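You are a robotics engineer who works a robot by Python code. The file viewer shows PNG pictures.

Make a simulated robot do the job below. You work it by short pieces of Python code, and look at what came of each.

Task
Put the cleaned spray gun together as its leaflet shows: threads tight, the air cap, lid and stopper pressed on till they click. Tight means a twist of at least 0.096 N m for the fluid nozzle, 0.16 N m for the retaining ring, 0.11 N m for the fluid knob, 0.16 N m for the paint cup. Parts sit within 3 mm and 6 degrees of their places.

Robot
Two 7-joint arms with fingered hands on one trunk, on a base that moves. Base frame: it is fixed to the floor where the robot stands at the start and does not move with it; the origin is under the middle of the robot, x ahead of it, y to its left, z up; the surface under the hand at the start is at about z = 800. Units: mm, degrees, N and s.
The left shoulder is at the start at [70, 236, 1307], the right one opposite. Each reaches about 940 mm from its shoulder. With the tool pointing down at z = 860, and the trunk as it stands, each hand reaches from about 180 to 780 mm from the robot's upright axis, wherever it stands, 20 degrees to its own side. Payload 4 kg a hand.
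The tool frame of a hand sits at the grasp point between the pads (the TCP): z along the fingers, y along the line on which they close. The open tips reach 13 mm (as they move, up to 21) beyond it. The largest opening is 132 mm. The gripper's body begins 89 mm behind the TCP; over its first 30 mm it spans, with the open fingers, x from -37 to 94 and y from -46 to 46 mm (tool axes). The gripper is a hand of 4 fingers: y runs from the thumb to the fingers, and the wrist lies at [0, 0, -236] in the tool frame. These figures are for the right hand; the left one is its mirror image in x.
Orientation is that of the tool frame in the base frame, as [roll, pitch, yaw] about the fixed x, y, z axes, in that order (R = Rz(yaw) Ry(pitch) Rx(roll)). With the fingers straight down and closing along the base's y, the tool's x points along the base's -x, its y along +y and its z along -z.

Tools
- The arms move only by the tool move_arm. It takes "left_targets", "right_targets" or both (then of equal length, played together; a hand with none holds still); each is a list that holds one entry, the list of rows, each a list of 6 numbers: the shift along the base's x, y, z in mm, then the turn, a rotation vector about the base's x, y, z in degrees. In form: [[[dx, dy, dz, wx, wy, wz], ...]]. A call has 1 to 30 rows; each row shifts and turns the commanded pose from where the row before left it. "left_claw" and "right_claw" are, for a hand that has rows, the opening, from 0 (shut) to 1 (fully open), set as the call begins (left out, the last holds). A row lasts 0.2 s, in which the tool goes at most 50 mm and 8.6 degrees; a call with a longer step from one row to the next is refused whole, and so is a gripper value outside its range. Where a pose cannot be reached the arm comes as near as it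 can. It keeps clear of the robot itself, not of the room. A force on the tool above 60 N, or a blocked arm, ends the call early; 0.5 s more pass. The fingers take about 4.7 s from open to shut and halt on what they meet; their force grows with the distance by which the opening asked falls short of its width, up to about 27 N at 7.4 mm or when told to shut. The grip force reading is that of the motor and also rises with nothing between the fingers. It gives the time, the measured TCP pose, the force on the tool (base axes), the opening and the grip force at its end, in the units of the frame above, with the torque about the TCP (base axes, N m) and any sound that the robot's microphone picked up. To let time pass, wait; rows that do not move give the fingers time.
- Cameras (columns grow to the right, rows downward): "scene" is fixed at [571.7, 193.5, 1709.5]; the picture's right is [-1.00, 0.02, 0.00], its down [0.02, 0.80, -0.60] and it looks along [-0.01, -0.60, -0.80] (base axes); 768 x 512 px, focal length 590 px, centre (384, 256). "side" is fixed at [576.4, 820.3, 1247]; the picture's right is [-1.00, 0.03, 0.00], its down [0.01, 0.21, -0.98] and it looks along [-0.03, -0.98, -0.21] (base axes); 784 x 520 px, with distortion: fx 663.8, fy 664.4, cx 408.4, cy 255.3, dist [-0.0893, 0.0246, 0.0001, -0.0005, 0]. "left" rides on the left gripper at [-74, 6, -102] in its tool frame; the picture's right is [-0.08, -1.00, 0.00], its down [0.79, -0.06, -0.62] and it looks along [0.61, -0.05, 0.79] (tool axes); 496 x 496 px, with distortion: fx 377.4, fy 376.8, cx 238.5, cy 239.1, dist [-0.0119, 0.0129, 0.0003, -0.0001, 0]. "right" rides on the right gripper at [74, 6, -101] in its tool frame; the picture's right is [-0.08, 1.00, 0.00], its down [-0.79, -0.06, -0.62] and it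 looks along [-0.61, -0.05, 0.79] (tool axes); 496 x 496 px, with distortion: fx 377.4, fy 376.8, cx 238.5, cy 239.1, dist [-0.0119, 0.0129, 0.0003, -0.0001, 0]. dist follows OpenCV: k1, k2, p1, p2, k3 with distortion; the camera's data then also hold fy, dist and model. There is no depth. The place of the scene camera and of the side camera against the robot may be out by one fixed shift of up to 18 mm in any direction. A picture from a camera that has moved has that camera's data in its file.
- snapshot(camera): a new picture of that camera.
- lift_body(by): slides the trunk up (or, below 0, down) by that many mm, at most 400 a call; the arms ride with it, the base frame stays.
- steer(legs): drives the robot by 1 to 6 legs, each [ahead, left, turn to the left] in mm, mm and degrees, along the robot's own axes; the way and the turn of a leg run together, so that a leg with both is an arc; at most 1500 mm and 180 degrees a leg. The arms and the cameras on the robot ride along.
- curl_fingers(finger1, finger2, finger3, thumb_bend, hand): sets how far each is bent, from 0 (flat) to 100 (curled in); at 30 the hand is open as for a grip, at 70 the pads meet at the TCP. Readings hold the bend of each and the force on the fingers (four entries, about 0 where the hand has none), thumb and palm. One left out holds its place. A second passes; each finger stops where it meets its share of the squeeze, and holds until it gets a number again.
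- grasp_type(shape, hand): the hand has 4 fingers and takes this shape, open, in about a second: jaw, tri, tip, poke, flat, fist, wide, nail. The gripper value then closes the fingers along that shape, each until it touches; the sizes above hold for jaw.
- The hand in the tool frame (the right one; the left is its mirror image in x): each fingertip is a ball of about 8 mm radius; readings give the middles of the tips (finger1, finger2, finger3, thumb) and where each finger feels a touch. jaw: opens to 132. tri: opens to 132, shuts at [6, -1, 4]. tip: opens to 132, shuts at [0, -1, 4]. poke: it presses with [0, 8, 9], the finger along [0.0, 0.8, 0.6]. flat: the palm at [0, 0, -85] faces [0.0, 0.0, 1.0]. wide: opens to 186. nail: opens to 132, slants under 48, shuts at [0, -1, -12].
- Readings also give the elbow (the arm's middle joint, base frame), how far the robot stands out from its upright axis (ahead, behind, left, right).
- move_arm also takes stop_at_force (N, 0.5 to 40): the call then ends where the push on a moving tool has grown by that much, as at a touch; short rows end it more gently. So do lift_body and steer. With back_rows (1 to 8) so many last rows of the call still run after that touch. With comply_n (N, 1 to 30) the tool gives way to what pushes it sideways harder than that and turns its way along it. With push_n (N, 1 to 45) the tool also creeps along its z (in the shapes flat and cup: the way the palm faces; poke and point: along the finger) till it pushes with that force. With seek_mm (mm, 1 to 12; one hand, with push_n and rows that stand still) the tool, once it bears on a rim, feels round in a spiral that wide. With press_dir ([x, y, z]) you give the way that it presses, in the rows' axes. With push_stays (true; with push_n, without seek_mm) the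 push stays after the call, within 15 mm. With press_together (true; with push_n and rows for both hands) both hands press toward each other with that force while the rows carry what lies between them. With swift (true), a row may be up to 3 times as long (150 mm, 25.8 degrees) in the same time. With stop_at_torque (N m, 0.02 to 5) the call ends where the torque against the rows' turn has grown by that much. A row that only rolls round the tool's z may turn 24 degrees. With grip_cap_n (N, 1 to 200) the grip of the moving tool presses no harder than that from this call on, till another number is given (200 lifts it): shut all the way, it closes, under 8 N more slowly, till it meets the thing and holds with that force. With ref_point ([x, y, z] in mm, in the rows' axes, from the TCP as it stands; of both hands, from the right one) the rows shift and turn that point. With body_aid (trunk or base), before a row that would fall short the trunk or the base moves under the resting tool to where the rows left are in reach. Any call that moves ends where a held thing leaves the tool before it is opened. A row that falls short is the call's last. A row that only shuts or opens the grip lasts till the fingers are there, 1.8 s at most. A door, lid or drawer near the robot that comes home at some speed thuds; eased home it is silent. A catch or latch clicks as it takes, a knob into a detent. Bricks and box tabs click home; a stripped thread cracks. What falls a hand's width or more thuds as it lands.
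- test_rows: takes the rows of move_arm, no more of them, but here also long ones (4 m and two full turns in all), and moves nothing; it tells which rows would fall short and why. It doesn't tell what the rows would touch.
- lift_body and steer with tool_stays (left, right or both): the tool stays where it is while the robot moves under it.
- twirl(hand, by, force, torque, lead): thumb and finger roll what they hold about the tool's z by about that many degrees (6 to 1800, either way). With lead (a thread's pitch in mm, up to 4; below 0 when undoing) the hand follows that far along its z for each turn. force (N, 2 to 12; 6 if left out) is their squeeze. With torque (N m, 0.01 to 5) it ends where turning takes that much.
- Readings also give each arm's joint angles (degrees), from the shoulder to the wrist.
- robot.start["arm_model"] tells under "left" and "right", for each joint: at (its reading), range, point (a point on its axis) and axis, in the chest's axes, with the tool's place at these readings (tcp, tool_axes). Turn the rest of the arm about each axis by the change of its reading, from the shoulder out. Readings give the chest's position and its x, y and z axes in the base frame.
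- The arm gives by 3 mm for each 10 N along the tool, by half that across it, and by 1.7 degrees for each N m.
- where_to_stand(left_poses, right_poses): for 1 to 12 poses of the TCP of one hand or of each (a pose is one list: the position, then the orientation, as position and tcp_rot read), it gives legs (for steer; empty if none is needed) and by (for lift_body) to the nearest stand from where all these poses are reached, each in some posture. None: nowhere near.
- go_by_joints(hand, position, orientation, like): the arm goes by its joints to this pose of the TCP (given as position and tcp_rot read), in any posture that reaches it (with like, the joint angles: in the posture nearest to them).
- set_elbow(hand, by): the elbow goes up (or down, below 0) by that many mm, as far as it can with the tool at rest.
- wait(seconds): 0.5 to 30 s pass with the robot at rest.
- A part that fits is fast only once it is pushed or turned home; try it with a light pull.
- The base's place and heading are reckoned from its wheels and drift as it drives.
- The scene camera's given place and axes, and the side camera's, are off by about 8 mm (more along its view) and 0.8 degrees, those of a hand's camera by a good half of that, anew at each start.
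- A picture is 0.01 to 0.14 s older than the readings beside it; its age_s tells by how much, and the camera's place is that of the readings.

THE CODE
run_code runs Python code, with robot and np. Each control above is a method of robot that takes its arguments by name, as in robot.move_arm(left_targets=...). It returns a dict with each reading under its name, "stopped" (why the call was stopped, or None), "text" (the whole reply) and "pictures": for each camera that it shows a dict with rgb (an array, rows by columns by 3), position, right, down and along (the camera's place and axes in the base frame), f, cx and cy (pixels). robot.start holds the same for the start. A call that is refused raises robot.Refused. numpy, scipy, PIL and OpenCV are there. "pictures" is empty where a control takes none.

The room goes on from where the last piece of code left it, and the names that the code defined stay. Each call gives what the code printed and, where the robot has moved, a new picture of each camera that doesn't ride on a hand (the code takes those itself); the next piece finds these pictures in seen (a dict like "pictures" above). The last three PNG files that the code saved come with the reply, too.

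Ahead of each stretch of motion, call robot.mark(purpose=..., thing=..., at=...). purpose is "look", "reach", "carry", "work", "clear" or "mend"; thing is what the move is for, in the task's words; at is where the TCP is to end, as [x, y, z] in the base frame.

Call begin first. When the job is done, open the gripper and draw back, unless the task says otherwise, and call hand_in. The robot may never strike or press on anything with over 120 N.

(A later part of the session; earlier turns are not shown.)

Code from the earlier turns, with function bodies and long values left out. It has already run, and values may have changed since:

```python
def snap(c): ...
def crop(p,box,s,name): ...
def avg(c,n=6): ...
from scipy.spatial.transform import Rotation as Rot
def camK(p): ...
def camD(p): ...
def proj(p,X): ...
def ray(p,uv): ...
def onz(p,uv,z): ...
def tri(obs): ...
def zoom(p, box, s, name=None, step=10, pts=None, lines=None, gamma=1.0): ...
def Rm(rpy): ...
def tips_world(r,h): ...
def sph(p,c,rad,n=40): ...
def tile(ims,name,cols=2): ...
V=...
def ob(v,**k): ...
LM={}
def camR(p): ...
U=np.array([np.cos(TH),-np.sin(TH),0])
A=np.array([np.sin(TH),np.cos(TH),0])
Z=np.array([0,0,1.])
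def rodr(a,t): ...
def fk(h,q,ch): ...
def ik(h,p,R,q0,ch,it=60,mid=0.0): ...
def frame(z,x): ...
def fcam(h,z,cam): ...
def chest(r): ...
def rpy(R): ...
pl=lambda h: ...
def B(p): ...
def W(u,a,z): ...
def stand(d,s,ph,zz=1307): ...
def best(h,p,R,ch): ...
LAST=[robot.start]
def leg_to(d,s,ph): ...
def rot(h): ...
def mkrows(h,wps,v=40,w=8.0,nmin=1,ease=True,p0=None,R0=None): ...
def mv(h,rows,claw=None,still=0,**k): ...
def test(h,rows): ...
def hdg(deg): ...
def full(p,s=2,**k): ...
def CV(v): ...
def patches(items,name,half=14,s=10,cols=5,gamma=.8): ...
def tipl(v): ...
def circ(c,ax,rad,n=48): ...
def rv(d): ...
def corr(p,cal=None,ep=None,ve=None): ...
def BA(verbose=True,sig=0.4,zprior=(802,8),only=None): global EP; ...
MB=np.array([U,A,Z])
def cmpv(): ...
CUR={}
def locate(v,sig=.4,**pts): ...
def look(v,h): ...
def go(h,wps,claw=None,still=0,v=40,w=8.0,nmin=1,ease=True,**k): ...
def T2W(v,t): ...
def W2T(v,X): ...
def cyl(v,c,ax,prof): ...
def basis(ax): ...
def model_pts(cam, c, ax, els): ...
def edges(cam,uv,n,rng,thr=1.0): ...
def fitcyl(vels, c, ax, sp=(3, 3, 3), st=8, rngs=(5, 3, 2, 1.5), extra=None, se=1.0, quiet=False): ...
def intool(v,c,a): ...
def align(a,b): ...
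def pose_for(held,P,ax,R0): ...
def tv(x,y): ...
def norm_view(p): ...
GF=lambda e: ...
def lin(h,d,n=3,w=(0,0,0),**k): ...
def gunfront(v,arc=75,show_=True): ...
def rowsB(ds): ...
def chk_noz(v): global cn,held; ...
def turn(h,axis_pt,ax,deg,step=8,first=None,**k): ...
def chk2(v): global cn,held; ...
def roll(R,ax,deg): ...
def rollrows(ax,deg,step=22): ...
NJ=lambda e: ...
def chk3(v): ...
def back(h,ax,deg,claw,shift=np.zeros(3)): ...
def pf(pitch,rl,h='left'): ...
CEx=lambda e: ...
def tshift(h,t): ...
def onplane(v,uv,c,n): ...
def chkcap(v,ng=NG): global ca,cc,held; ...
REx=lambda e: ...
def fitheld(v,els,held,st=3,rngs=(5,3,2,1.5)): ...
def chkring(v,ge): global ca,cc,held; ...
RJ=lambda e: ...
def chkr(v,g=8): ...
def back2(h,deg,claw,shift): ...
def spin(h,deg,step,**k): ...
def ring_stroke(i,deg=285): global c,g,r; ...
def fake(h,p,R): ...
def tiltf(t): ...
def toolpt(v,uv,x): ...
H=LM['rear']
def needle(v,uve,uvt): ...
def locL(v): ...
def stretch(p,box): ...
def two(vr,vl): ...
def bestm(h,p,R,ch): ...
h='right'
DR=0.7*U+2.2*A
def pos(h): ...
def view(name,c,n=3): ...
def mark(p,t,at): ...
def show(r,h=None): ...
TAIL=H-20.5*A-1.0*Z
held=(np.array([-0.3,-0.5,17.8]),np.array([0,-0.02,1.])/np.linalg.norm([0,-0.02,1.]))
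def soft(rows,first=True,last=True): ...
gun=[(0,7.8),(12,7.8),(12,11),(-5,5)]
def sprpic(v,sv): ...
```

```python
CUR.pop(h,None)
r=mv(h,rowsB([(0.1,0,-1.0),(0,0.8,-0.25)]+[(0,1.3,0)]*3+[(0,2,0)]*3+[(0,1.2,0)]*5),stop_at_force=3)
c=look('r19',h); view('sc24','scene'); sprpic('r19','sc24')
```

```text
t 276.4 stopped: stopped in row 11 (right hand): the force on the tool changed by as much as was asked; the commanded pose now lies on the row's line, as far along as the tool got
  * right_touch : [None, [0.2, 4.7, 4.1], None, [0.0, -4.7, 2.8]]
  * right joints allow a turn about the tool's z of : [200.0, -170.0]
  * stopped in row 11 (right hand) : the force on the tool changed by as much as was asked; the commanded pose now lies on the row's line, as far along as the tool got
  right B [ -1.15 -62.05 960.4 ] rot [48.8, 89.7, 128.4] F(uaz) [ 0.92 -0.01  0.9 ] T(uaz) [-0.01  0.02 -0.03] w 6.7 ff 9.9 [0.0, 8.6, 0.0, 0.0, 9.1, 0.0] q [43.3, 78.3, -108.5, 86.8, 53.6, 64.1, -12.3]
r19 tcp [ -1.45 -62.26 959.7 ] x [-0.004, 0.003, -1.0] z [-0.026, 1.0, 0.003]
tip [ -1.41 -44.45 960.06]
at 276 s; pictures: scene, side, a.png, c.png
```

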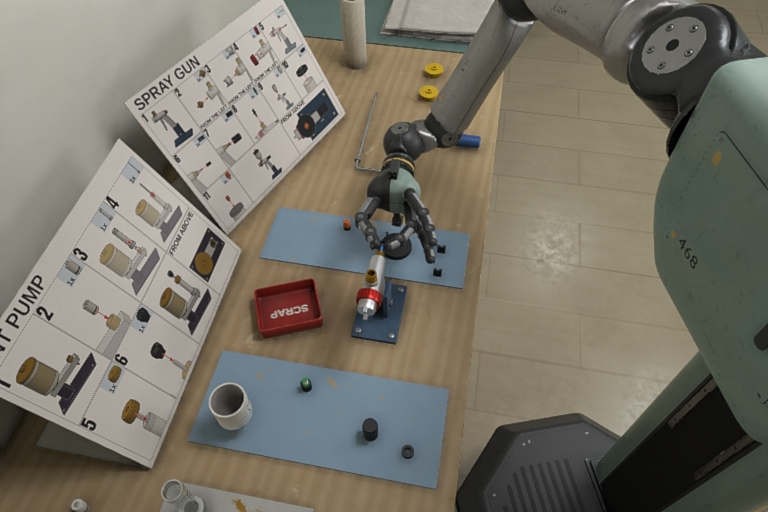

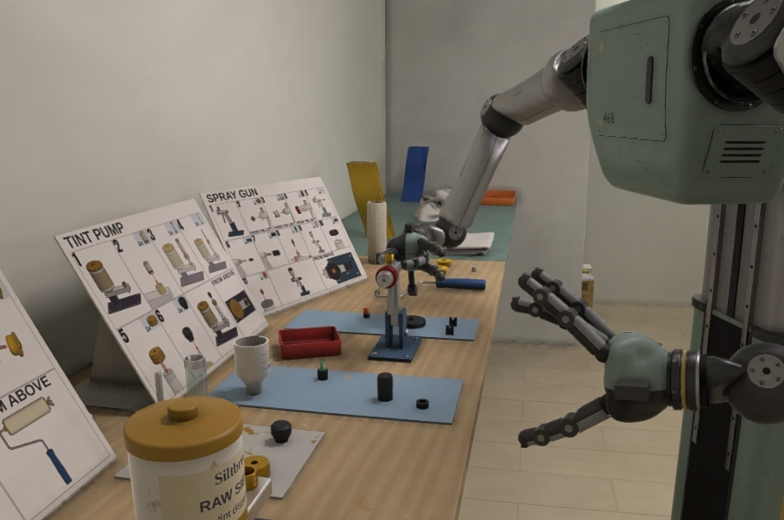

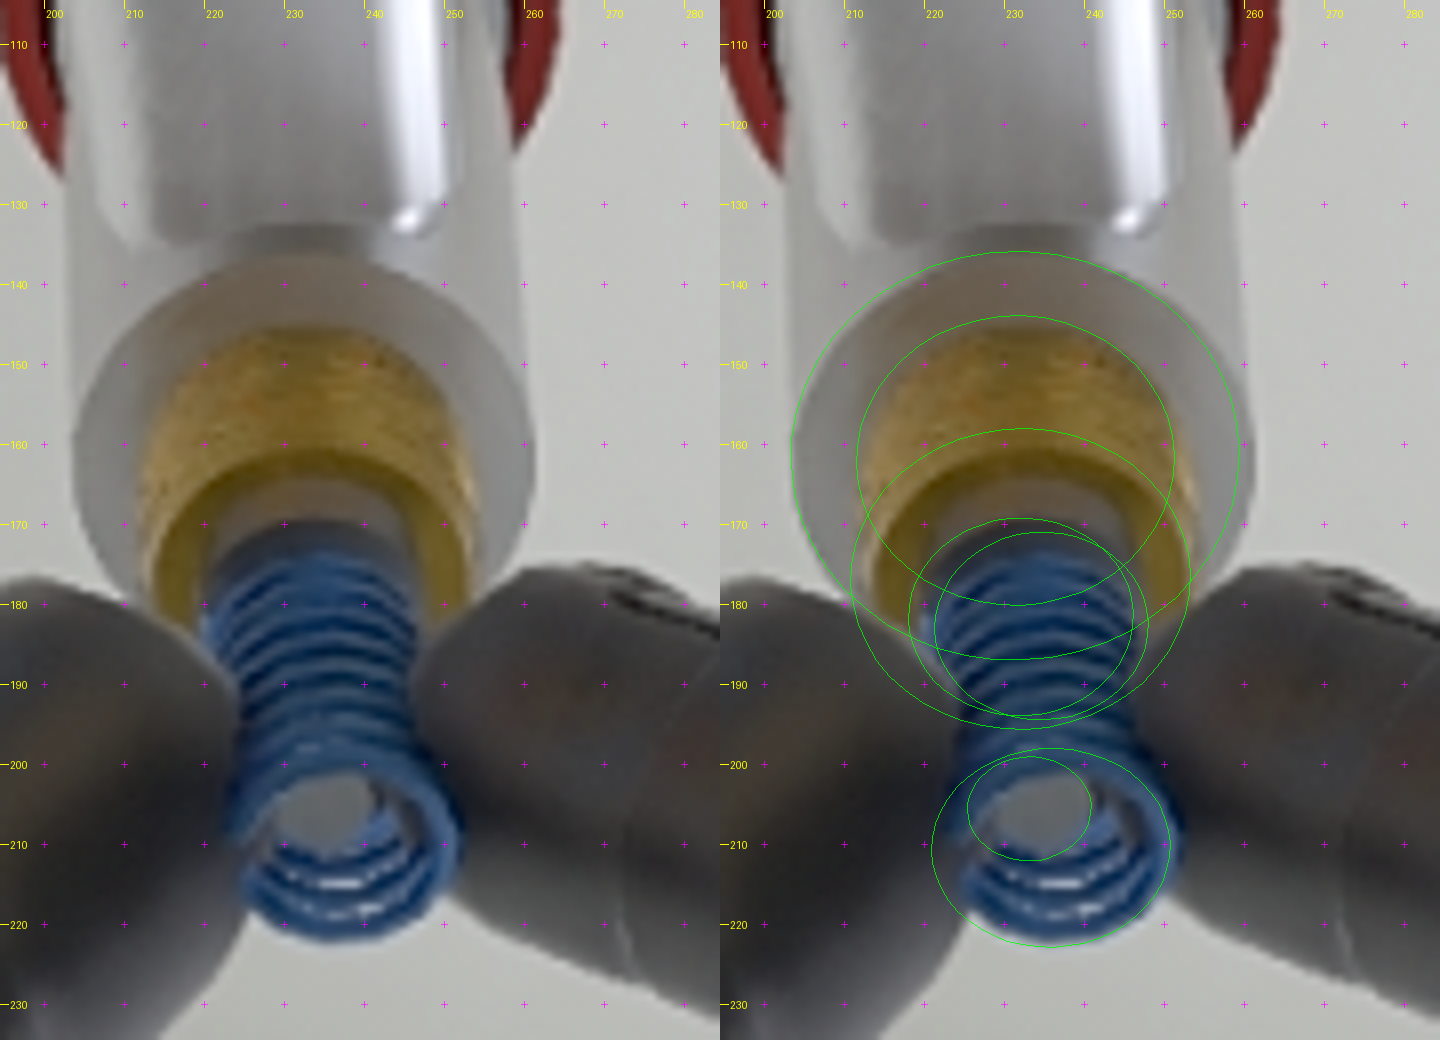

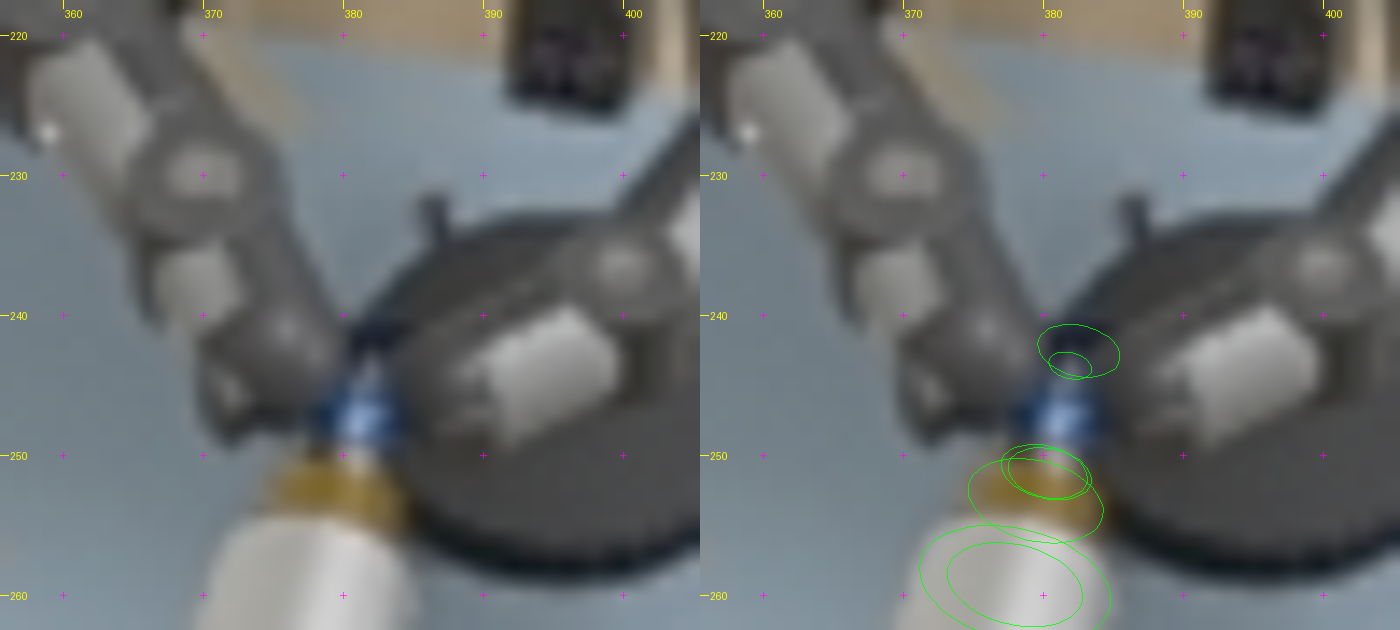

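```python
def handpts(w,extra=()):
    S=[(0,w/2+8,5,11),(0,w/2+30,-12,12),(0,w/4+40,-40,13),(0,30,-85,15),(0,-w/2-9,4,11),(0,-w/2-28,-15,12),(0,-w/4-44,-45,13),(0,-30,-85,15),(0,0,-120,52),(78,5,-108,22),(0,0,-180,42),(0,0,-236,50)]
    for sx in(-23,23): S+=[(sx,86,1,11),(sx,102,-11,11),(sx,70,-35,13),(sx,48,-62,13)]
    return np.array(S+list(extra),float)
OBS={'gun':(W(-.6,-50,959.9),W(-.6,45,959.9),13),'spring':(W(-.6,-60,959.9),W(-.6,-40,959.9),6),'ring':(W(-.6,45,959.9),W(-.6,58,959.9),20),'inlet':(W(-.7,23,960),W(-.7,23,988),10),'handle':(W(0,-15,950),W(0,-45,830),22),'trig':(W(-1,22,885),W(-1,15,950),8),
 'cup':(W(179.3,212.3,830),W(179.3,212.3,875),30),'filter':(W(89.3,137,805),W(89.3,137,828),8),'lid':(W(-4,-173,790),W(-4,-173,791),34),'stop':(W(99.6,-203.5,805),W(99.6,-203.5,818),8),'tray':(W(125,-25,790),W(170,-25,790),62)}
def clear(rows,p0,R0,w,extra=(),skip=(),frm=0):
    S=handpts(w,extra);p=p0.copy();R=R0.copy();out={}
    for i,r_ in enumerate(rows):
        for k in range(4):
            p=p+np.array(r_[:3])/4;R=Rot.from_rotvec(np.array(r_[3:])/4,degrees=True).as_matrix()@R
            if i<frm: continue
            X=p+S[:,:3]@R.T
            ds={'table':X[:,2]-S[:,3]-803.4}
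            for n,(a,b,rr) in OBS.items():
                if n in skip: continue
                t=np.clip((X-a)@(b-a)/((b-a)@(b-a)),0,1);ds[n]=np.linalg.norm(X-a-np.outer(t,b-a),axis=1)-rr-S[:,3]
            for n,d in ds.items():
                if n not in out or d.min()<out[n][0]: out[n]=(round(float(d.min())),i,int(d.argmin()))
    print({n:v for n,v in out.items() if v[0]<60})
K=LM['knob_top']; Rk=fcam(h,-Z,U-A)
def rz(R,deg): return Rot.from_rotvec(R[:,2]*deg,degrees=True).as_matrix()@R
p0,R0=CUR[h]
wps=[(p0-26*A,R0),(W(-22,-98,1012),rz(tiltf(62),-8)),(W(-55,10,1045),rz(tiltf(25),-25)),(W(-40,150,1005),Rk),(K+Z*75,Rk),(K+Z*35,Rk)]
rows=mkrows(h,wps,p0=p0,R0=R0); print(len(rows)); clear(rows,p0,R0,32,frm=1); test(h,rows)
```

```text
18
{'table': (58, 17, 0), 'gun': (16, 1, 4), 'spring': (16, 1, 4), 'ring': (42, 17, 9), 'inlet': (44, 10, 4), 'handle': (39, 1, 4), 'lid': (42, 1, 9)}
18 rows: every row is in reach
right fingertips at the last pose, as now bent (base frame): [[536.0, -200.0, 871.0], [580.0, -143.0, 870.0], [511.0, -161.0, 871.0], [599.0, -131.0, 872.0]]
at 276 s; pictures: scene, side
```

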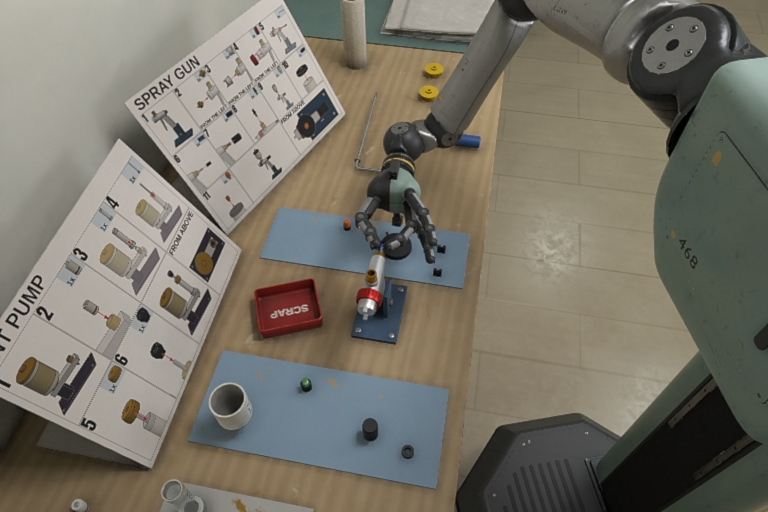

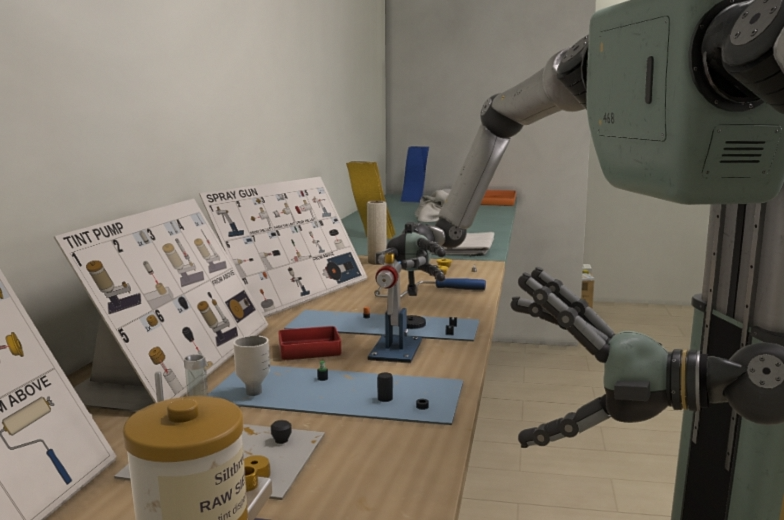

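```python
mark('clear','spring',p0-22*A)
CUR.pop(h,None)
r=mv(h,rowsB([(0,0,0),(0,-7,0),(0,-15,0)]),claw=24/132)
c=look('r20',h)
zoom(V['r20'],(175,90,305,230),7,'a.png',gamma=.7)
```

```text
t 278.5 stopped: None
  * right joints allow a turn about the tool's z of : [270.0, -180.0]
  right B [ -2.01 -85.22 958.2 ] rot [51.5, 89.8, 131.1] F(uaz) [ 0.12 -2.02 -0.4 ] T(uaz) [0.01 0.02 0.01] w 24.3 ff 0.1 [0.0, 0.1, 0.0, 0.1, 0.0, 0.0] q [38.4, 78.1, -104.9, 82.8, 60.2, 66.6, -6.5]
r20 tcp [ -2.19 -85.44 957.59] x [-0.003, 0.003, -1.0] z [-0.026, 1.0, 0.003]
at 279 s; pictures: scene, side, a.png
```

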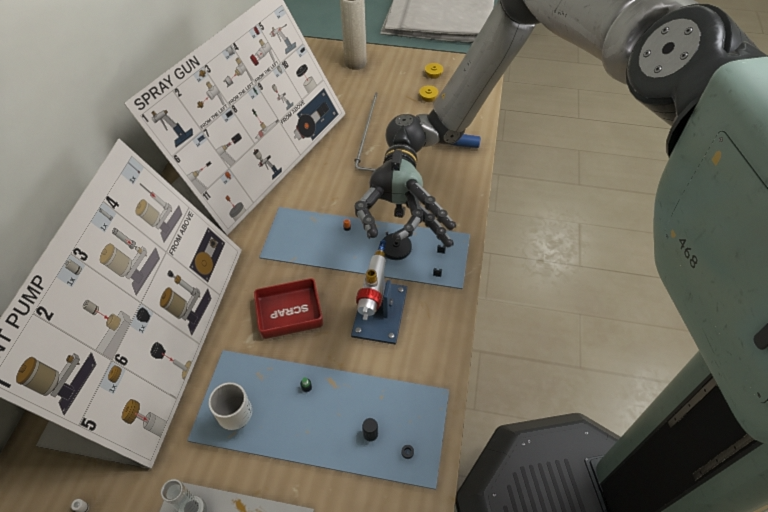

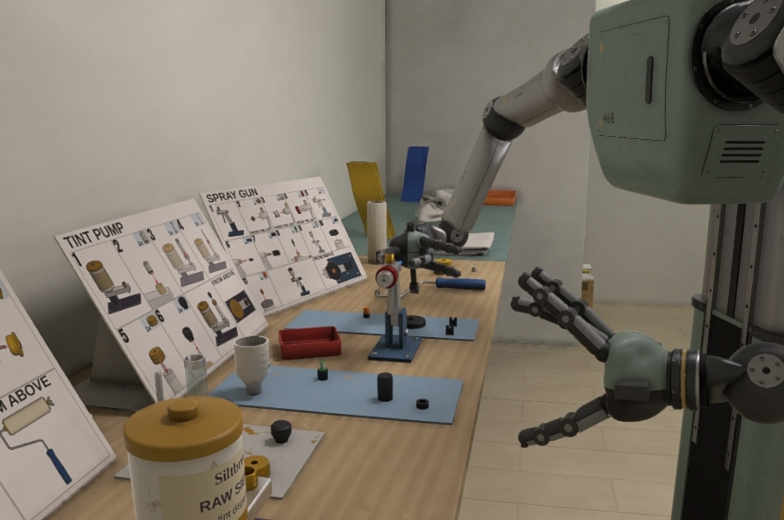

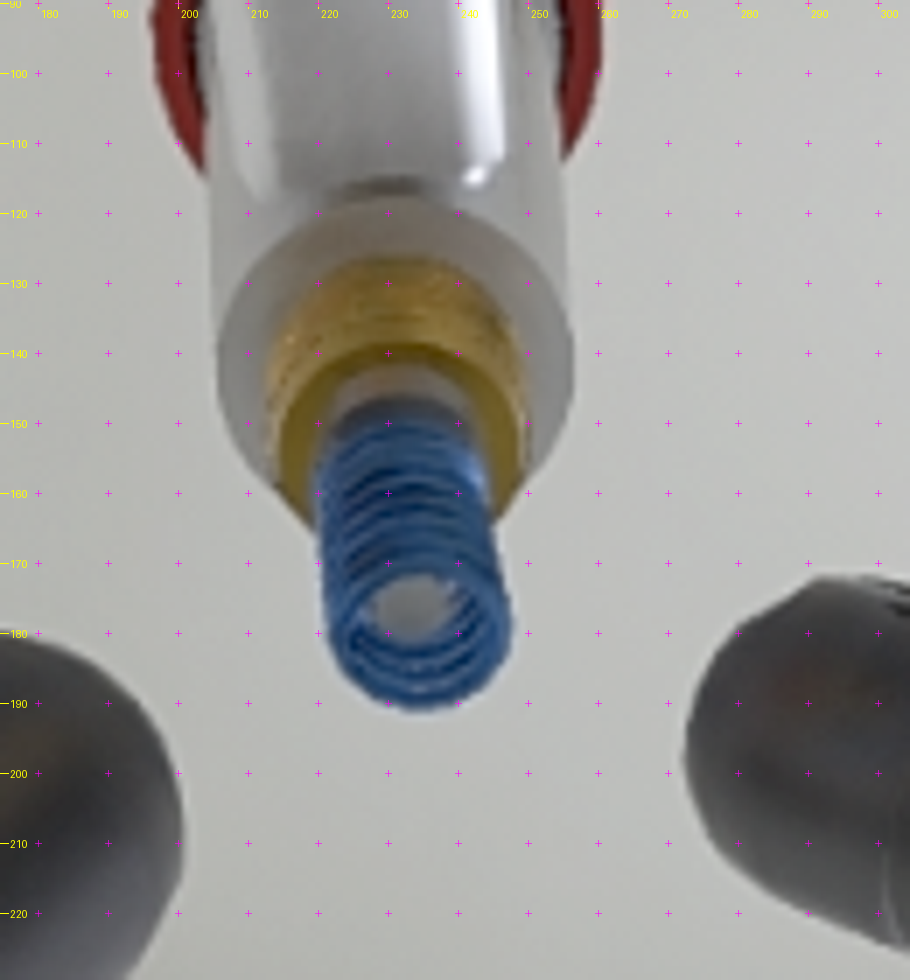

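```python
mark('reach','fluid knob',K-11*Z)
p0,R0=CUR.pop(h)
wps=[(W(-22,-98,1012),rz(tiltf(62),-8)),(W(-55,10,1045),rz(tiltf(25),-25)),(W(-40,150,1005),Rk),(K+Z*75,Rk),(K+Z*32,Rk)]
rows=mkrows(h,wps,p0=p0,R0=R0); clear(rows,p0,R0,30)
r=mv(h,soft(rows,first=False),claw=36/132,still=1)
c=look('r21',h)
kn=lambda e:[('c',0,e[0]-e[1],0,360),('c',-39,e[0],-90,90),('s',-38,-3,e[0],1),('s',-38,-3,e[0],-1)]
uv=proj(c,K[None])[0]
tile([zoom(V['r21'],(uv[0]-50,uv[1]-75,uv[0]+50,uv[1]+40),8,lines=L_,gamma=.5) for L_ in (None,cyl('r21',K,Z,[(0,11),(-39,11)]))],'a.png')
```

```text
{'table': (55, 17, 0), 'gun': (15, 0, 4), 'spring': (14, 0, 4), 'ring': (41, 17, 9), 'inlet': (45, 9, 4), 'handle': (37, 0, 4), 'lid': (39, 0, 9)}
t 283.7 stopped: None
  * right joints allow a turn about the tool's z of : [210.0, -150.0]
  right B [-28.18 194.37 872.6 ] rot [180.0, 0.1, -56.7] F(uaz) [-1.35 -0.39  0.4 ] T(uaz) [-0.01 -0.02  0.  ] w 36.5 ff 0.1 [0.1, 0.0, 0.0, 0.0, 0.1, 0.0] q [91.9, 20.4, -115.0, 102.9, -65.6, -3.6, -33.6]
r21 tcp [-28.75 193.74 873.76] x [0.709, -0.706, -0.003] z [-0.002, 0.003, -1.0]
at 284 s; pictures: scene, side, a.png
```

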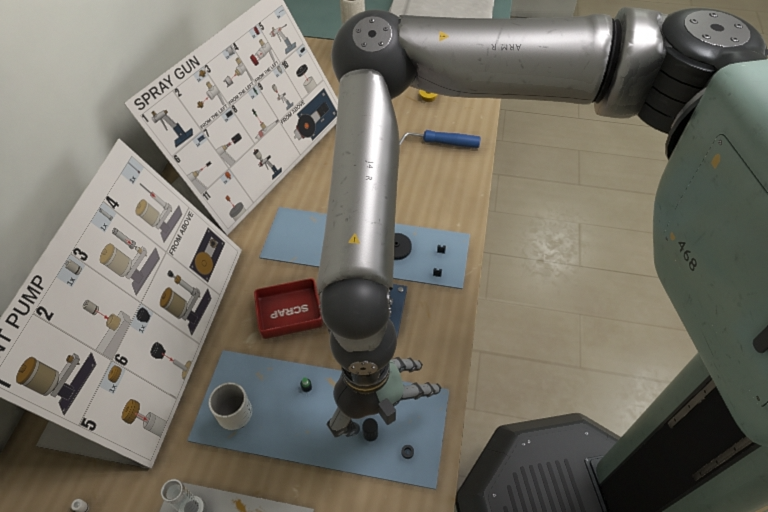

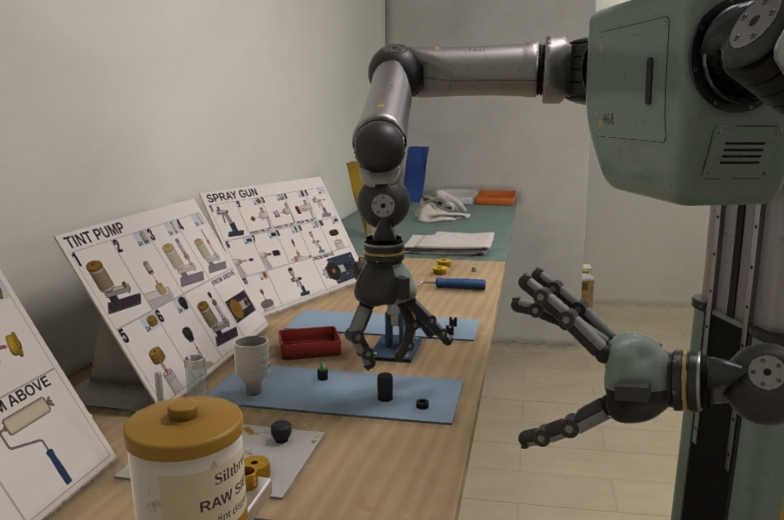

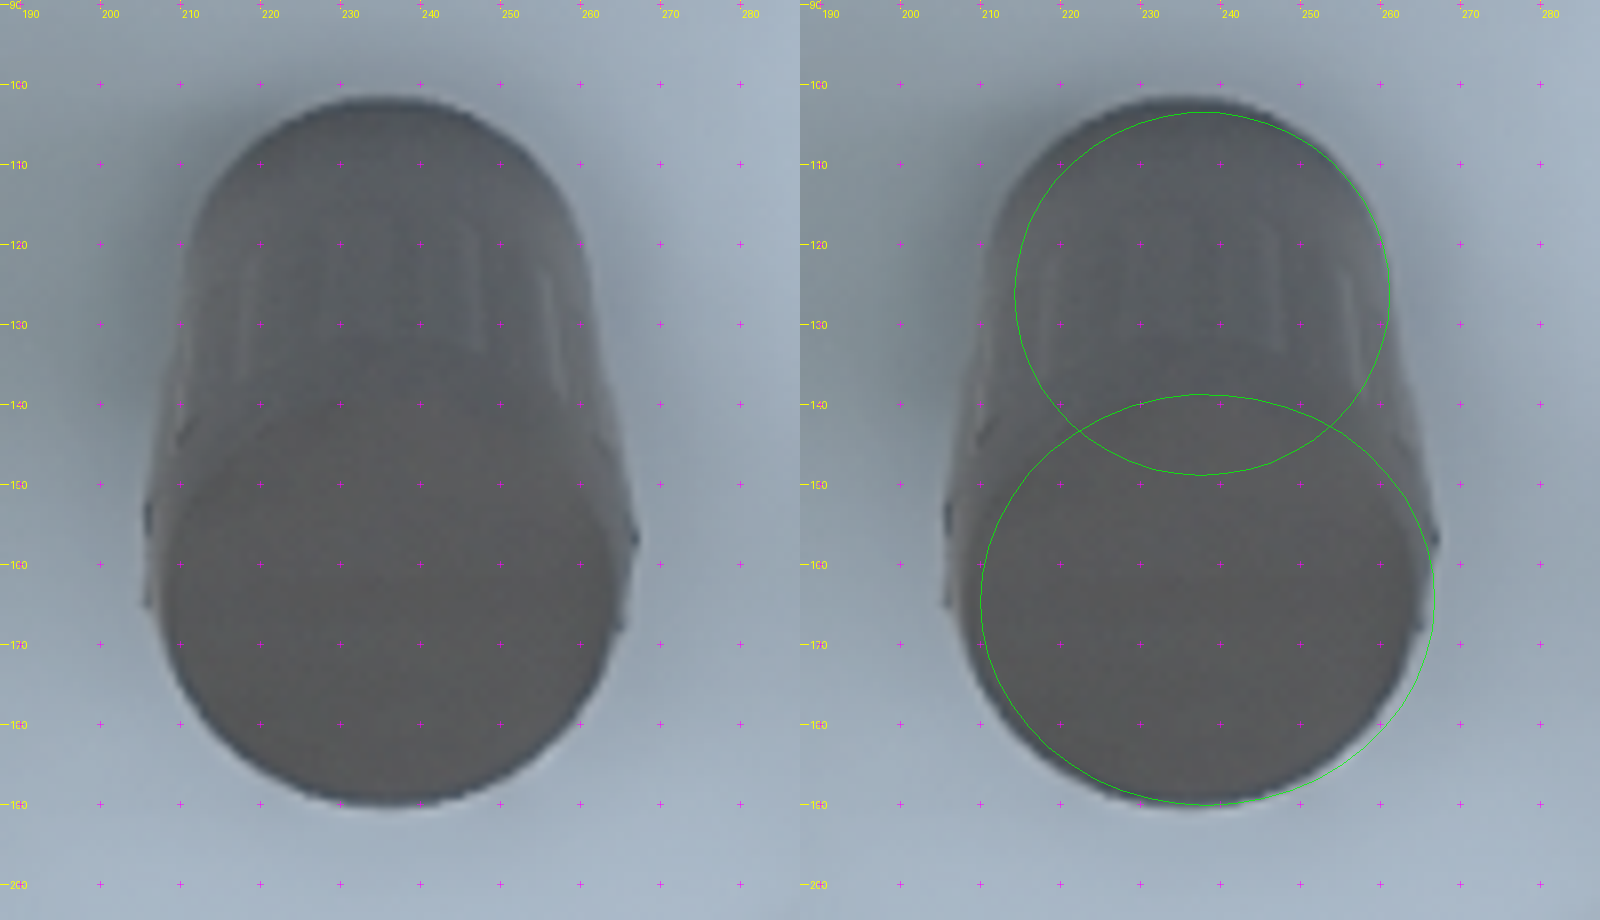

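```python
kn=lambda e:[('c',-.3,e[1],110,250),('c',-39,e[0],-85,85),('s',-38,-28,e[0],1),('s',-38,-28,e[0],-1)]
ck,_,ek,p1=fitcyl({'r21':kn},K,Z,sp=(3,3,.01),st=.01,extra=[11.6,11.2],rngs=(4,2,1.5,1))
print(MB@(ck-K))
r=go(h,[(ck-11*Z+np.array([-.3,-.2,.3])@MB*-1,Rk)],v=16,still=2)
c=look('r22',h)
kne=kn(ek)
ck2,_,_,p2=fitcyl({'r22':kne},ck,Z,sp=(3,3,.01),st=.01,rngs=(5,3,2,1))
intool('r22',ck2,Z); print(r['right_fingertips'])
zoom(V['r22'],(160,115,320,280),6,'a.png',pts=p2['r22'],gamma=.6)
```

```text
fit c [-29.11 194.09 842.48] ax [-0.0, 0.0, 1.0] extra [11.93 11.21] sd [0.07 0.07 0.01 0.01 0.01 0.06 0.08] med 0.02 n 54
[0.65 0.65 0.  ]
t 285.0 stopped: None
  * right_mean force : [0.05, 0.48, 0.42]
  * right joints allow a turn about the tool's z of : [210.0, -150.0]
  right B [-31.69 192.61 831.7 ] rot [180.0, 0.2, -56.7] F(uaz) [-0.42 -0.91 -0.5 ] T(uaz) [0.02 0.   0.  ] w 36.5 ff 0.1 [0.1, 0.0, 0.1, 0.0, 0.1, 0.0] q [87.5, 19.1, -117.1, 98.8, -62.5, -6.5, -36.2]
   meanF(uaz) [-0.05  0.48  0.42]
r22 tcp [-31.43 192.99 831.64] x [0.708, -0.706, -0.004] z [-0.004, 0.001, -1.0]
fit c [-30.34 193.18 842.48] ax [0.0, -0.0, 1.0] extra [] sd [0.04 0.04 0.01 0.01 0.01] med 0.25 n 54
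  in tool [  0.6   -0.89 -10.85] tilt x,y deg [-0.22  0.11]
[[23.1, 101.2, -12.2], [0.0, 26.2, 5.7], [-22.8, 101.8, -12.3], [0.1, -27.8, 3.0]]
at 285 s; pictures: scene, side, a.png
```

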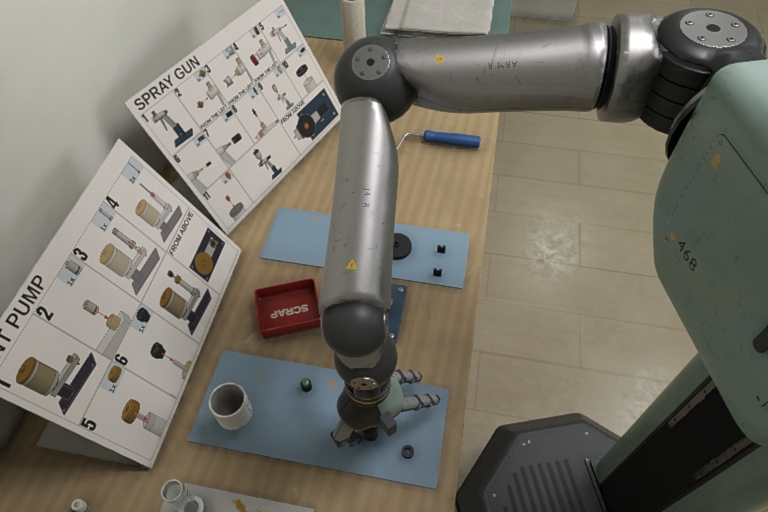

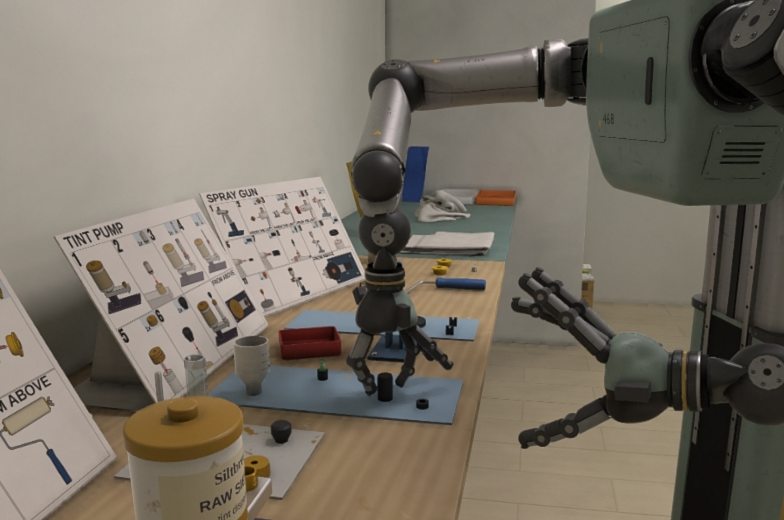

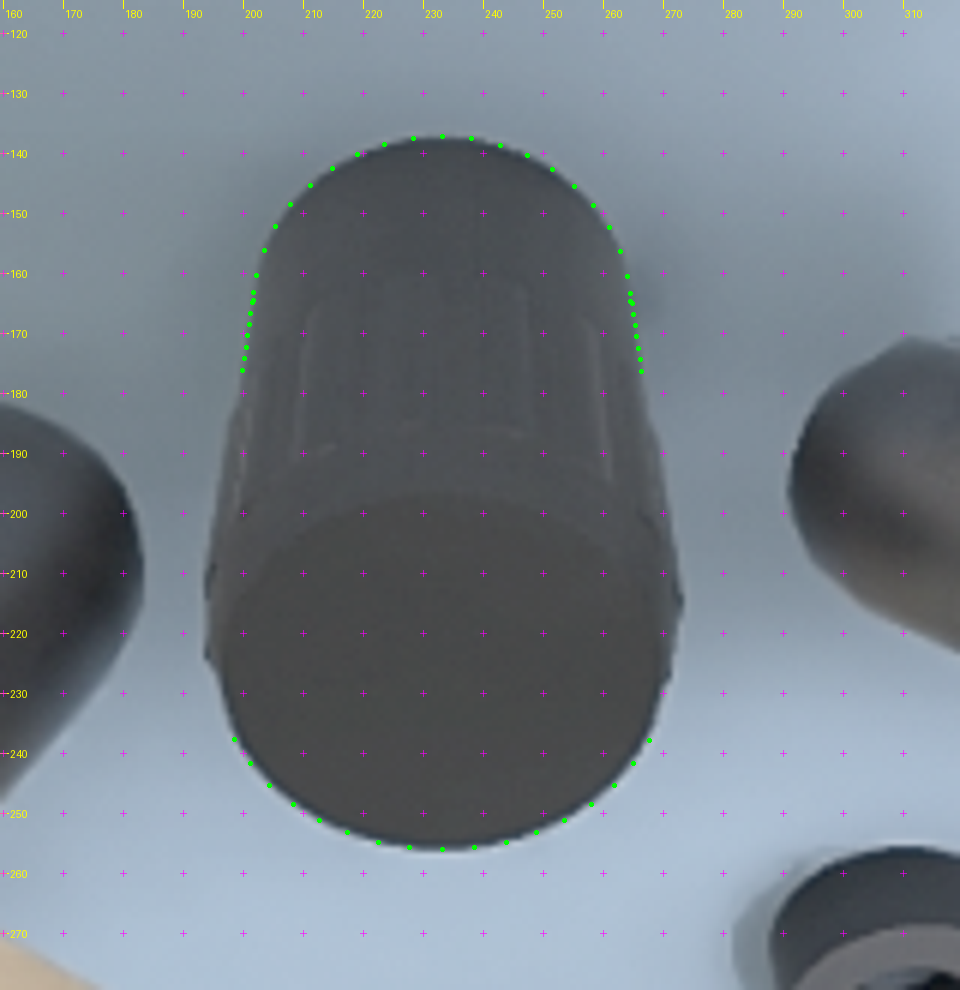

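```python
CUR.pop(h,None)
d=rot(h)@np.array([0.4,-0.6,0])
r=mv(h,[list(d)+[0,0,0]],claw=0,still=3,grip_cap_n=13)
print(r['right_fingertips'])
c=look('r23',h)
kne2=[kne[0],('c',-39,ek[0],-80,80)]
ck3,ak,_,p2=fitcyl({'r23':kne2},ck2,Z,sp=(3,3,.01),st=3,rngs=(5,3,2,1))
hk=intool('r23',ck3,ak)
zoom(V['r23'],(160,115,320,280),6,'a.png',pts=p2['r23'],gamma=.6)
```

```text
t 287.3 stopped: None
  * right_mean force : [0.17, 0.21, 0.01]
  * right_touch : [None, [-0.4, 10.5, 5.6], None, [-0.3, -12.6, 1.7]]
  * right joints allow a turn about the tool's z of : [210.0, -150.0]
  right B [-28.93 193.59 831.9 ] rot [180.0, 0.1, -56.7] F(uaz) [ 0.31 -0.04 -0.7 ] T(uaz) [ 0.01 -0.01  0.01] w 19.3 ff 13.1 [0.0, 10.8, 0.0, 0.0, 10.8, 0.0] q [87.5, 19.1, -117.1, 98.6, -62.5, -6.4, -36.4]
   meanF(uaz) [0.12 0.24 0.01]
[[23.1, 82.7, 1.9], [0.4, 15.4, 4.7], [-23.0, 83.8, 2.1], [-0.2, -18.6, 2.9]]
r23 tcp [-29.5  193.41 832.07] x [0.708, -0.706, -0.002] z [-0.001, 0.001, -1.0]
fit c [-30.36 194.93 842.48] ax [-0.027, 0.013, 1.0] extra [] sd [0.08 0.08 0.01 0.16 0.16] med 0.01 n 37
  in tool [ -1.7   -0.47 -10.41] tilt x,y deg [-1.72  0.54]
at 287 s; pictures: scene, side, a.png
```

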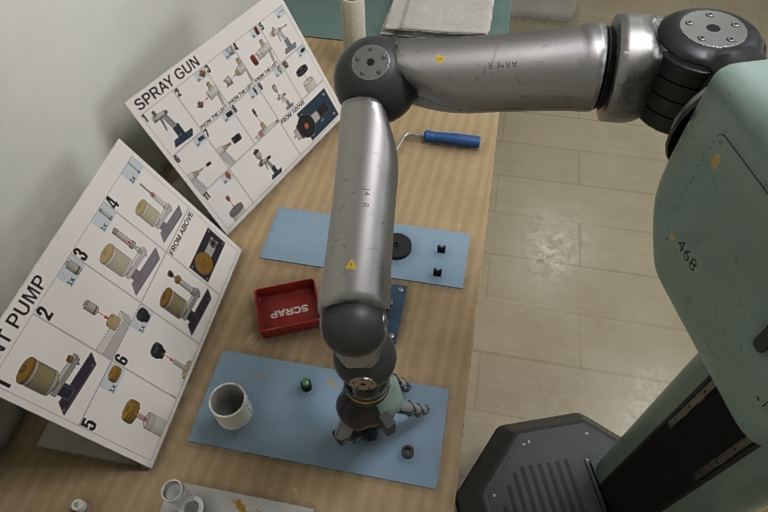

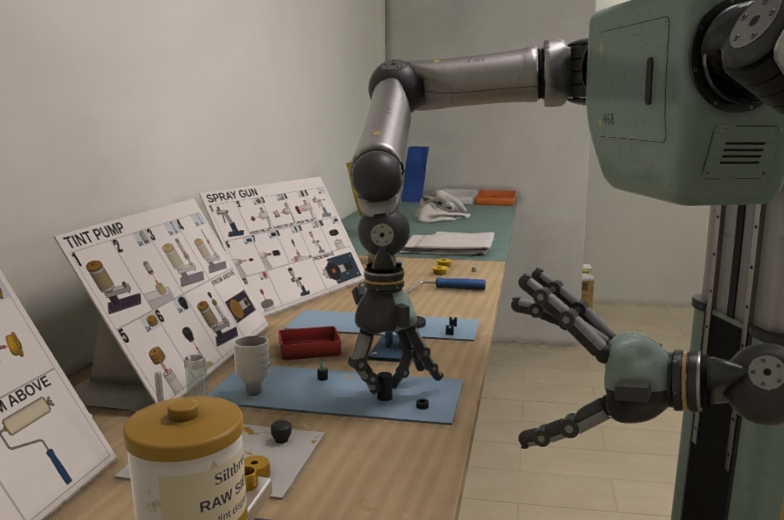

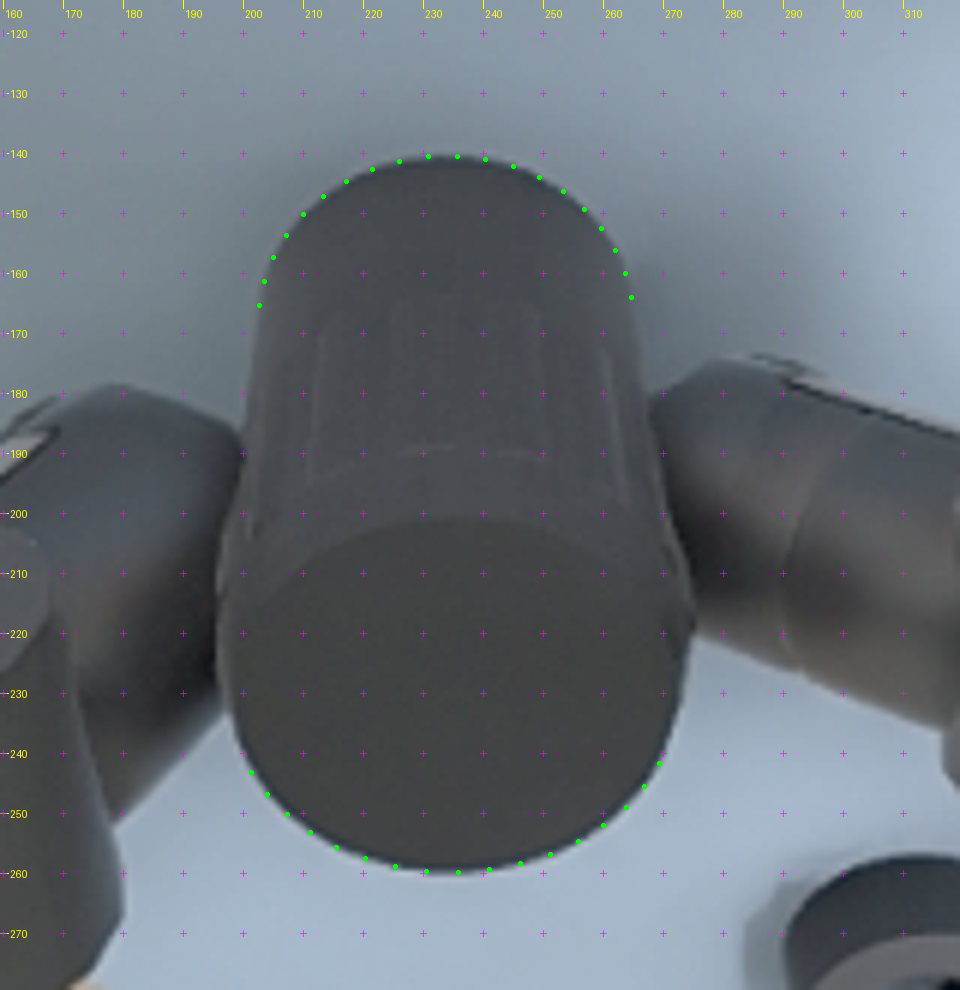

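```python
for v in ('r21','r22','r23'):
    a_,b_,_,_=fitcyl({v:kne2},ck2,Z,sp=(3,3,.01),st=3,rngs=(5,3,2,1)); intool(v,a_,b_)
    a_,b_,_,_=fitcyl({v:kne2},ck2,Z,sp=(3,3,3),st=3,rngs=(5,3,2,1)); intool(v,a_,b_)
    a_,b_,_,_=fitcyl({v:kne2},ck2,Z,sp=(3,3,3),st=.01,rngs=(5,3,2,1)); intool(v,a_,b_)
hk=(np.array([-0.7,-0.8,28.4]),np.array([0.01,-0.008,1.]))
p0,R0=CUR[h]
for rl in (-135,-110):
    p1_,R1=pose_for(hk,H-31*A,A,rz(tiltf(90),rl))
    wps=[(p0+Z*45,R0),(W(-45,160,1010),rz(tiltf(10),-58)),(W(-45,20,1065),rz(tiltf(42),(-45+rl)/2)),(W(-12,-105,1010),rz(tiltf(78),rl+10)),(p1_-18*A+3*Z,R1),(p1_,R1)]
    rows=mkrows(h,wps,p0=p0,R0=R0); clear(rows,p0,R0,20,extra=[(0,0,20,15)]); test(h,rows)
    q=np.array(LAST[0]['right_joint angles']);p=p0.copy();R=R0.copy()
    for r_ in rows:
        p=p+np.array(r_[:3]);R=Rot.from_rotvec(r_[3:],degrees=True).as_matrix()@R
        o=ik(h,p-DR,R,q,chest(LAST[0])); q=o[0]; 
        print(np.round(q).astype(int).tolist(),end=' ')
    print()
```

```text
fit c [-29.14 194.08 842.48] ax [-0.002, -0.0, 1.0] extra [] sd [0.08 0.08 0.01 0.17 0.17] med 0.03 n 37
  in tool [-0.42  0.05 31.28] tilt x,y deg [-0.23  0.04]
fit c [-29.28 194.26 842.15] ax [-0.004, 0.003, 1.0] extra [] sd [0.61 0.71 1.36 0.73 0.44] med 0.01 n 37
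  in tool [-0.65  0.02 31.62] tilt x,y deg [-0.43  0.  ]
fit c [-29.08 194.07 842.54] ax [-0.0, -0.0, 1.0] extra [] sd [0.09 0.1  0.27 0.01 0.01] med 0.03 n 37
  in tool [-0.38  0.02 31.23] tilt x,y deg [-0.17 -0.04]
fit c [-30.24 193.08 842.48] ax [0.004, -0.005, 1.0] extra [] sd [0.08 0.08 0.01 0.16 0.16] med 0.01 n 37
  in tool [  0.74  -0.88 -10.85] tilt x,y deg [0.13 0.16]
fit c [-31.09 194.12 841.21] ax [-0.011, 0.014, 1.0] extra [] sd [0.77 0.92 1.12 1.07 0.66] med 0.03 n 37
  in tool [-0.59 -1.03 -9.57] tilt x,y deg [-1.23 -0.03]
fit c [-30.48 193.37 842.11] ax [0.0, 0.0, 1.0] extra [] sd [0.07 0.08 0.14 0.01 0.01] med 0.01 n 37
  in tool [  0.37  -0.92 -10.48] tilt x,y deg [-0.22  0.11]
fit c [-30.36 194.93 842.48] ax [-0.027, 0.013, 1.0] extra [] sd [0.08 0.08 0.01 0.16 0.16] med 0.01 n 37
  in tool [ -1.7   -0.47 -10.41] tilt x,y deg [-1.72  0.54]
fit c [-30.42 195.   842.38] ax [-0.028, 0.014, 1.0] extra [] sd [0.85 0.98 1.18 1.21 0.68] med 0.02 n 37
  in tool [ -1.8   -0.47 -10.32] tilt x,y deg [-1.81  0.56]
fit c [-29.11 193.94 843.95] ax [-0.0, -0.0, 1.0] extra [] sd [0.09 0.09 0.18 0.01 0.01] med 0.2 n 34
  in tool [ -0.12  -0.65 -11.89] tilt x,y deg [-0.1   0.01]
{'table': (-1, 0, 20), 'gun': (2, 19, 20), 'spring': (-1, 19, 20), 'ring': (38, 0, 9), 'inlet': (29, 8, 16), 'handle': (28, 19, 20), 'trig': (54, 8, 16)}
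20 rows: every row is in reach
right fingertips at the last pose, as now bent (base frame): [[632.0, -443.0, 918.0], [571.0, -427.0, 949.0], [602.0, -437.0, 884.0], [547.0, -423.0, 974.0]]
[89, 20, -116, 100, -64, -5, -36] [93, 22, -114, 105, -66, -3, -35] [98, 27, -111, 112, -67, -1, -36] [102, 32, -109, 119, -68, 1, -38] [105, 38, -107, 123, -67, 3, -42] [107, 45, -107, 129, -65, 2, -49] [108, 56, -106, 134, -62, 1, -59] [108, 67, -106, 138, -59, 3, -72] [109, 78, -107, 139, -56, 6, -86] [108, 89, -107, 138, -54, 12, -101] [107, 96, -108, 136, -52, 18, -115] [106, 104, -110, 134, -49, 22, -128] [104, 109, -113, 131, -45, 28, -141] [103, 111, -116, 125, -41, 35, -153] [102, 111, -121, 118, -36, 43, -163] [102, 109, -127, 111, -30, 52, -171] [91, 102, -128, 104, -11, 61, -171] [91, 93, -146, 95, 28, 67, -156] [45, 75, -119, 73, 83, 64, -123] [50, 75, -123, 77, 77, 62, -130] 
{'table': (-1, 0, 20), 'gun': (2, 17, 20), 'spring': (-1, 17, 20), 'ring': (38, 0, 9), 'inlet': (38, 7, 16), 'handle': (28, 17, 20), 'lid': (38, 16, 13)}
18 rows: every row is in reach
right fingertips at the last pose, as now bent (base frame): [[608.0, -438.0, 890.0], [565.0, -425.0, 945.0], [566.0, -429.0, 873.0], [553.0, -425.0, 978.0]]
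[89, 20, -116, 100, -64, -5, -36] [93, 22, -114, 105, -66, -3, -35] [98, 27, -111, 112, -67, -1, -36] [102, 32, -109, 119, -68, 1, -38] [105, 38, -107, 124, -67, 3, -42] [107, 47, -106, 130, -64, 2, -49] [108, 60, -106, 135, -60, 2, -60] [108, 74, -106, 138, -57, 6, -73] [108, 87, -107, 138, -55, 12, -88] [107, 97, -108, 136, -52, 18, -102] [105, 105, -110, 133, -48, 24, -116] [103, 109, -114, 127, -44, 32, -129] [102, 110, -118, 120, -38, 41, -139] [101, 109, -125, 112, -32, 51, -147] [104, 105, -135, 104, -21, 61, -151] [90, 92, -146, 94, 29, 67, -130] [44, 75, -117, 73, 83, 65, -98] [48, 75, -121, 76, 77, 63, -104]
at 287 s; pictures: scene, side
```

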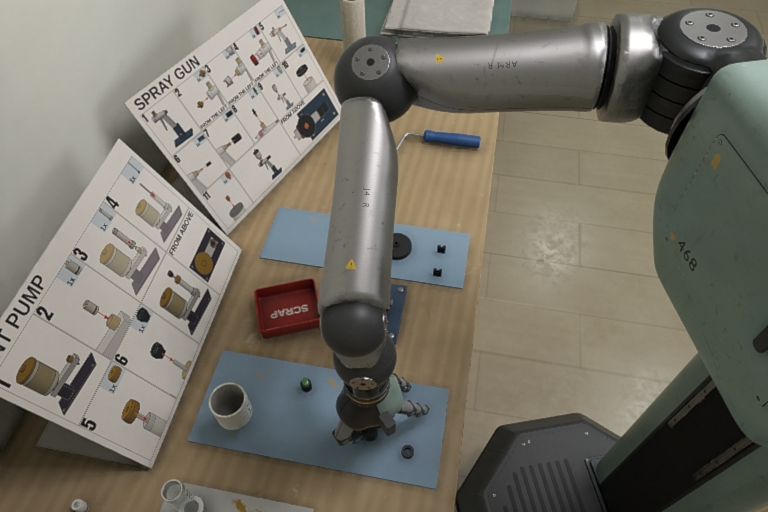

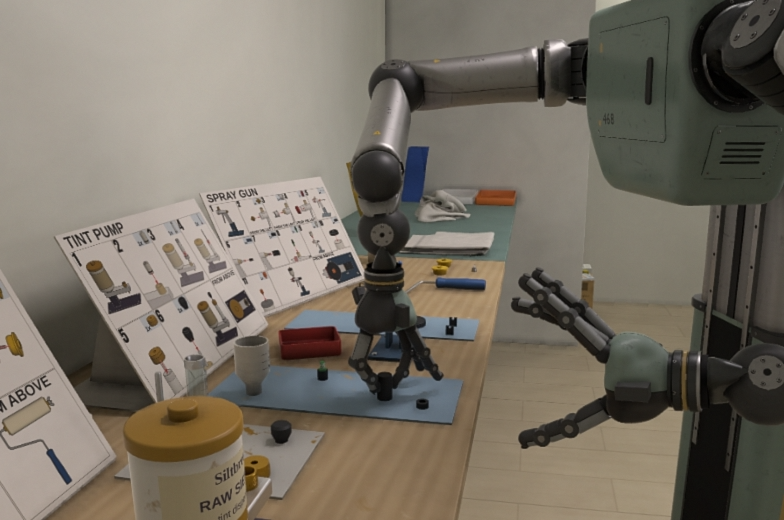

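```python
hk=(np.array([-0.5,-0.8,28.3]),np.array([0.018,-0.008,1.])/np.linalg.norm([0.018,-0.008,1.]))
p0,R0=CUR.pop(h); rl=-110
p1_,R1=pose_for(hk,H-31*A-0.5*Z,A,rz(tiltf(90),rl))
wps=[(p0+Z*45,R0),(W(-45,160,1010),rz(tiltf(10),-58)),(W(-45,20,1065),rz(tiltf(42),(-45+rl)/2)),(W(-12,-108,1010),rz(tiltf(78),rl+10)),(p1_-18*A+3*Z,R1),(p1_,R1)]
rows=mkrows(h,wps,p0=p0,R0=R0)
mark('carry','fluid knob',p1_+33*A)
r=mv(h,soft(rows),still=2)
c=look('r24',h); view('sc25','scene')
def fitknob(v,hk):
    Rt=CV(v)['Rt']; top=T2W(v,hk[0]-39*hk[1])
    a_,b_,_,pp=fitcyl({v:kne2},top,-Rt@hk[1],sp=(1,1,1),st=2,rngs=(4,3,2,1))
    t,at=intool(v,a_-39*b_,-b_); print('mouth',B(a_-39*b_),'axis',(MB@-b_).round(3).tolist()); return (t,at),pp[v]
hk2,pp=fitknob('r24',hk)
def knobpic(v,sv,hk,pp=None):
    c=CV(v)
    def LL(vv): return cyl(vv,H,A,[(0,7.0),(12,7.8),(12,11.4)])+cyl(vv,H-1.7*Z,A,[(-23,4.8)])+cyl(vv,T2W(v,hk[0]),c['Rt']@hk[1],[(0,11.9),(-39,11.2)])
    tile([zoom(V[v],(165,50,305,270),5,lines=L_,gamma=.7) for L_ in (None,LL(v))],'a.png')
    uv=proj(CV(sv),TAIL[None])[0]
    tile([zoom(V[sv],(uv[0]-25,uv[1]-35,uv[0]+25,uv[1]+25),13,lines=L_,gamma=.6) for L_ in (None,LL(sv))],'c.png')
knobpic('r24','sc25',hk2)
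```

```text
t 293.7 stopped: None
  * right_mean force : [0.11, 0.06, -0.17]
  * right_touch : [None, [1.2, 9.8, 5.1], None, [0.2, -12.1, 3.7]]
  * right joints allow a turn about the tool's z of : [300.0, -70.0]
  right B [  0.72 -99.67 959.2 ] rot [-90.7, -19.7, -10.9] F(uaz) [ 1.31  0.58 -1.1 ] T(uaz) [ 0.02  0.01 -0.01] w 19.3 ff 12.5 [0.0, 11.2, 0.0, 0.0, 10.8, 0.0] q [50.5, 76.1, -122.7, 78.7, 73.7, 63.3, -107.0]
   meanF(uaz) [ 0.1   0.08 -0.17]
r24 tcp [  0.84 -99.8  960.17] x [0.942, 0.016, 0.337] z [-0.013, 1.0, -0.012]
fit c [  -0.4  -110.61  960.13] ax [-0.006, -1.0, -0.008] extra [] sd [0.62 0.58 0.19 0.6  0.37] med 0.05 n 36
  in tool [-0.43 -0.79 28.2 ] tilt x,y deg [ 1.36 -0.73]
mouth [ -0.18 -71.61 960.42] axis [0.006, 1.0, 0.008]
at 294 s; pictures: scene, side, a.png, c.png
```

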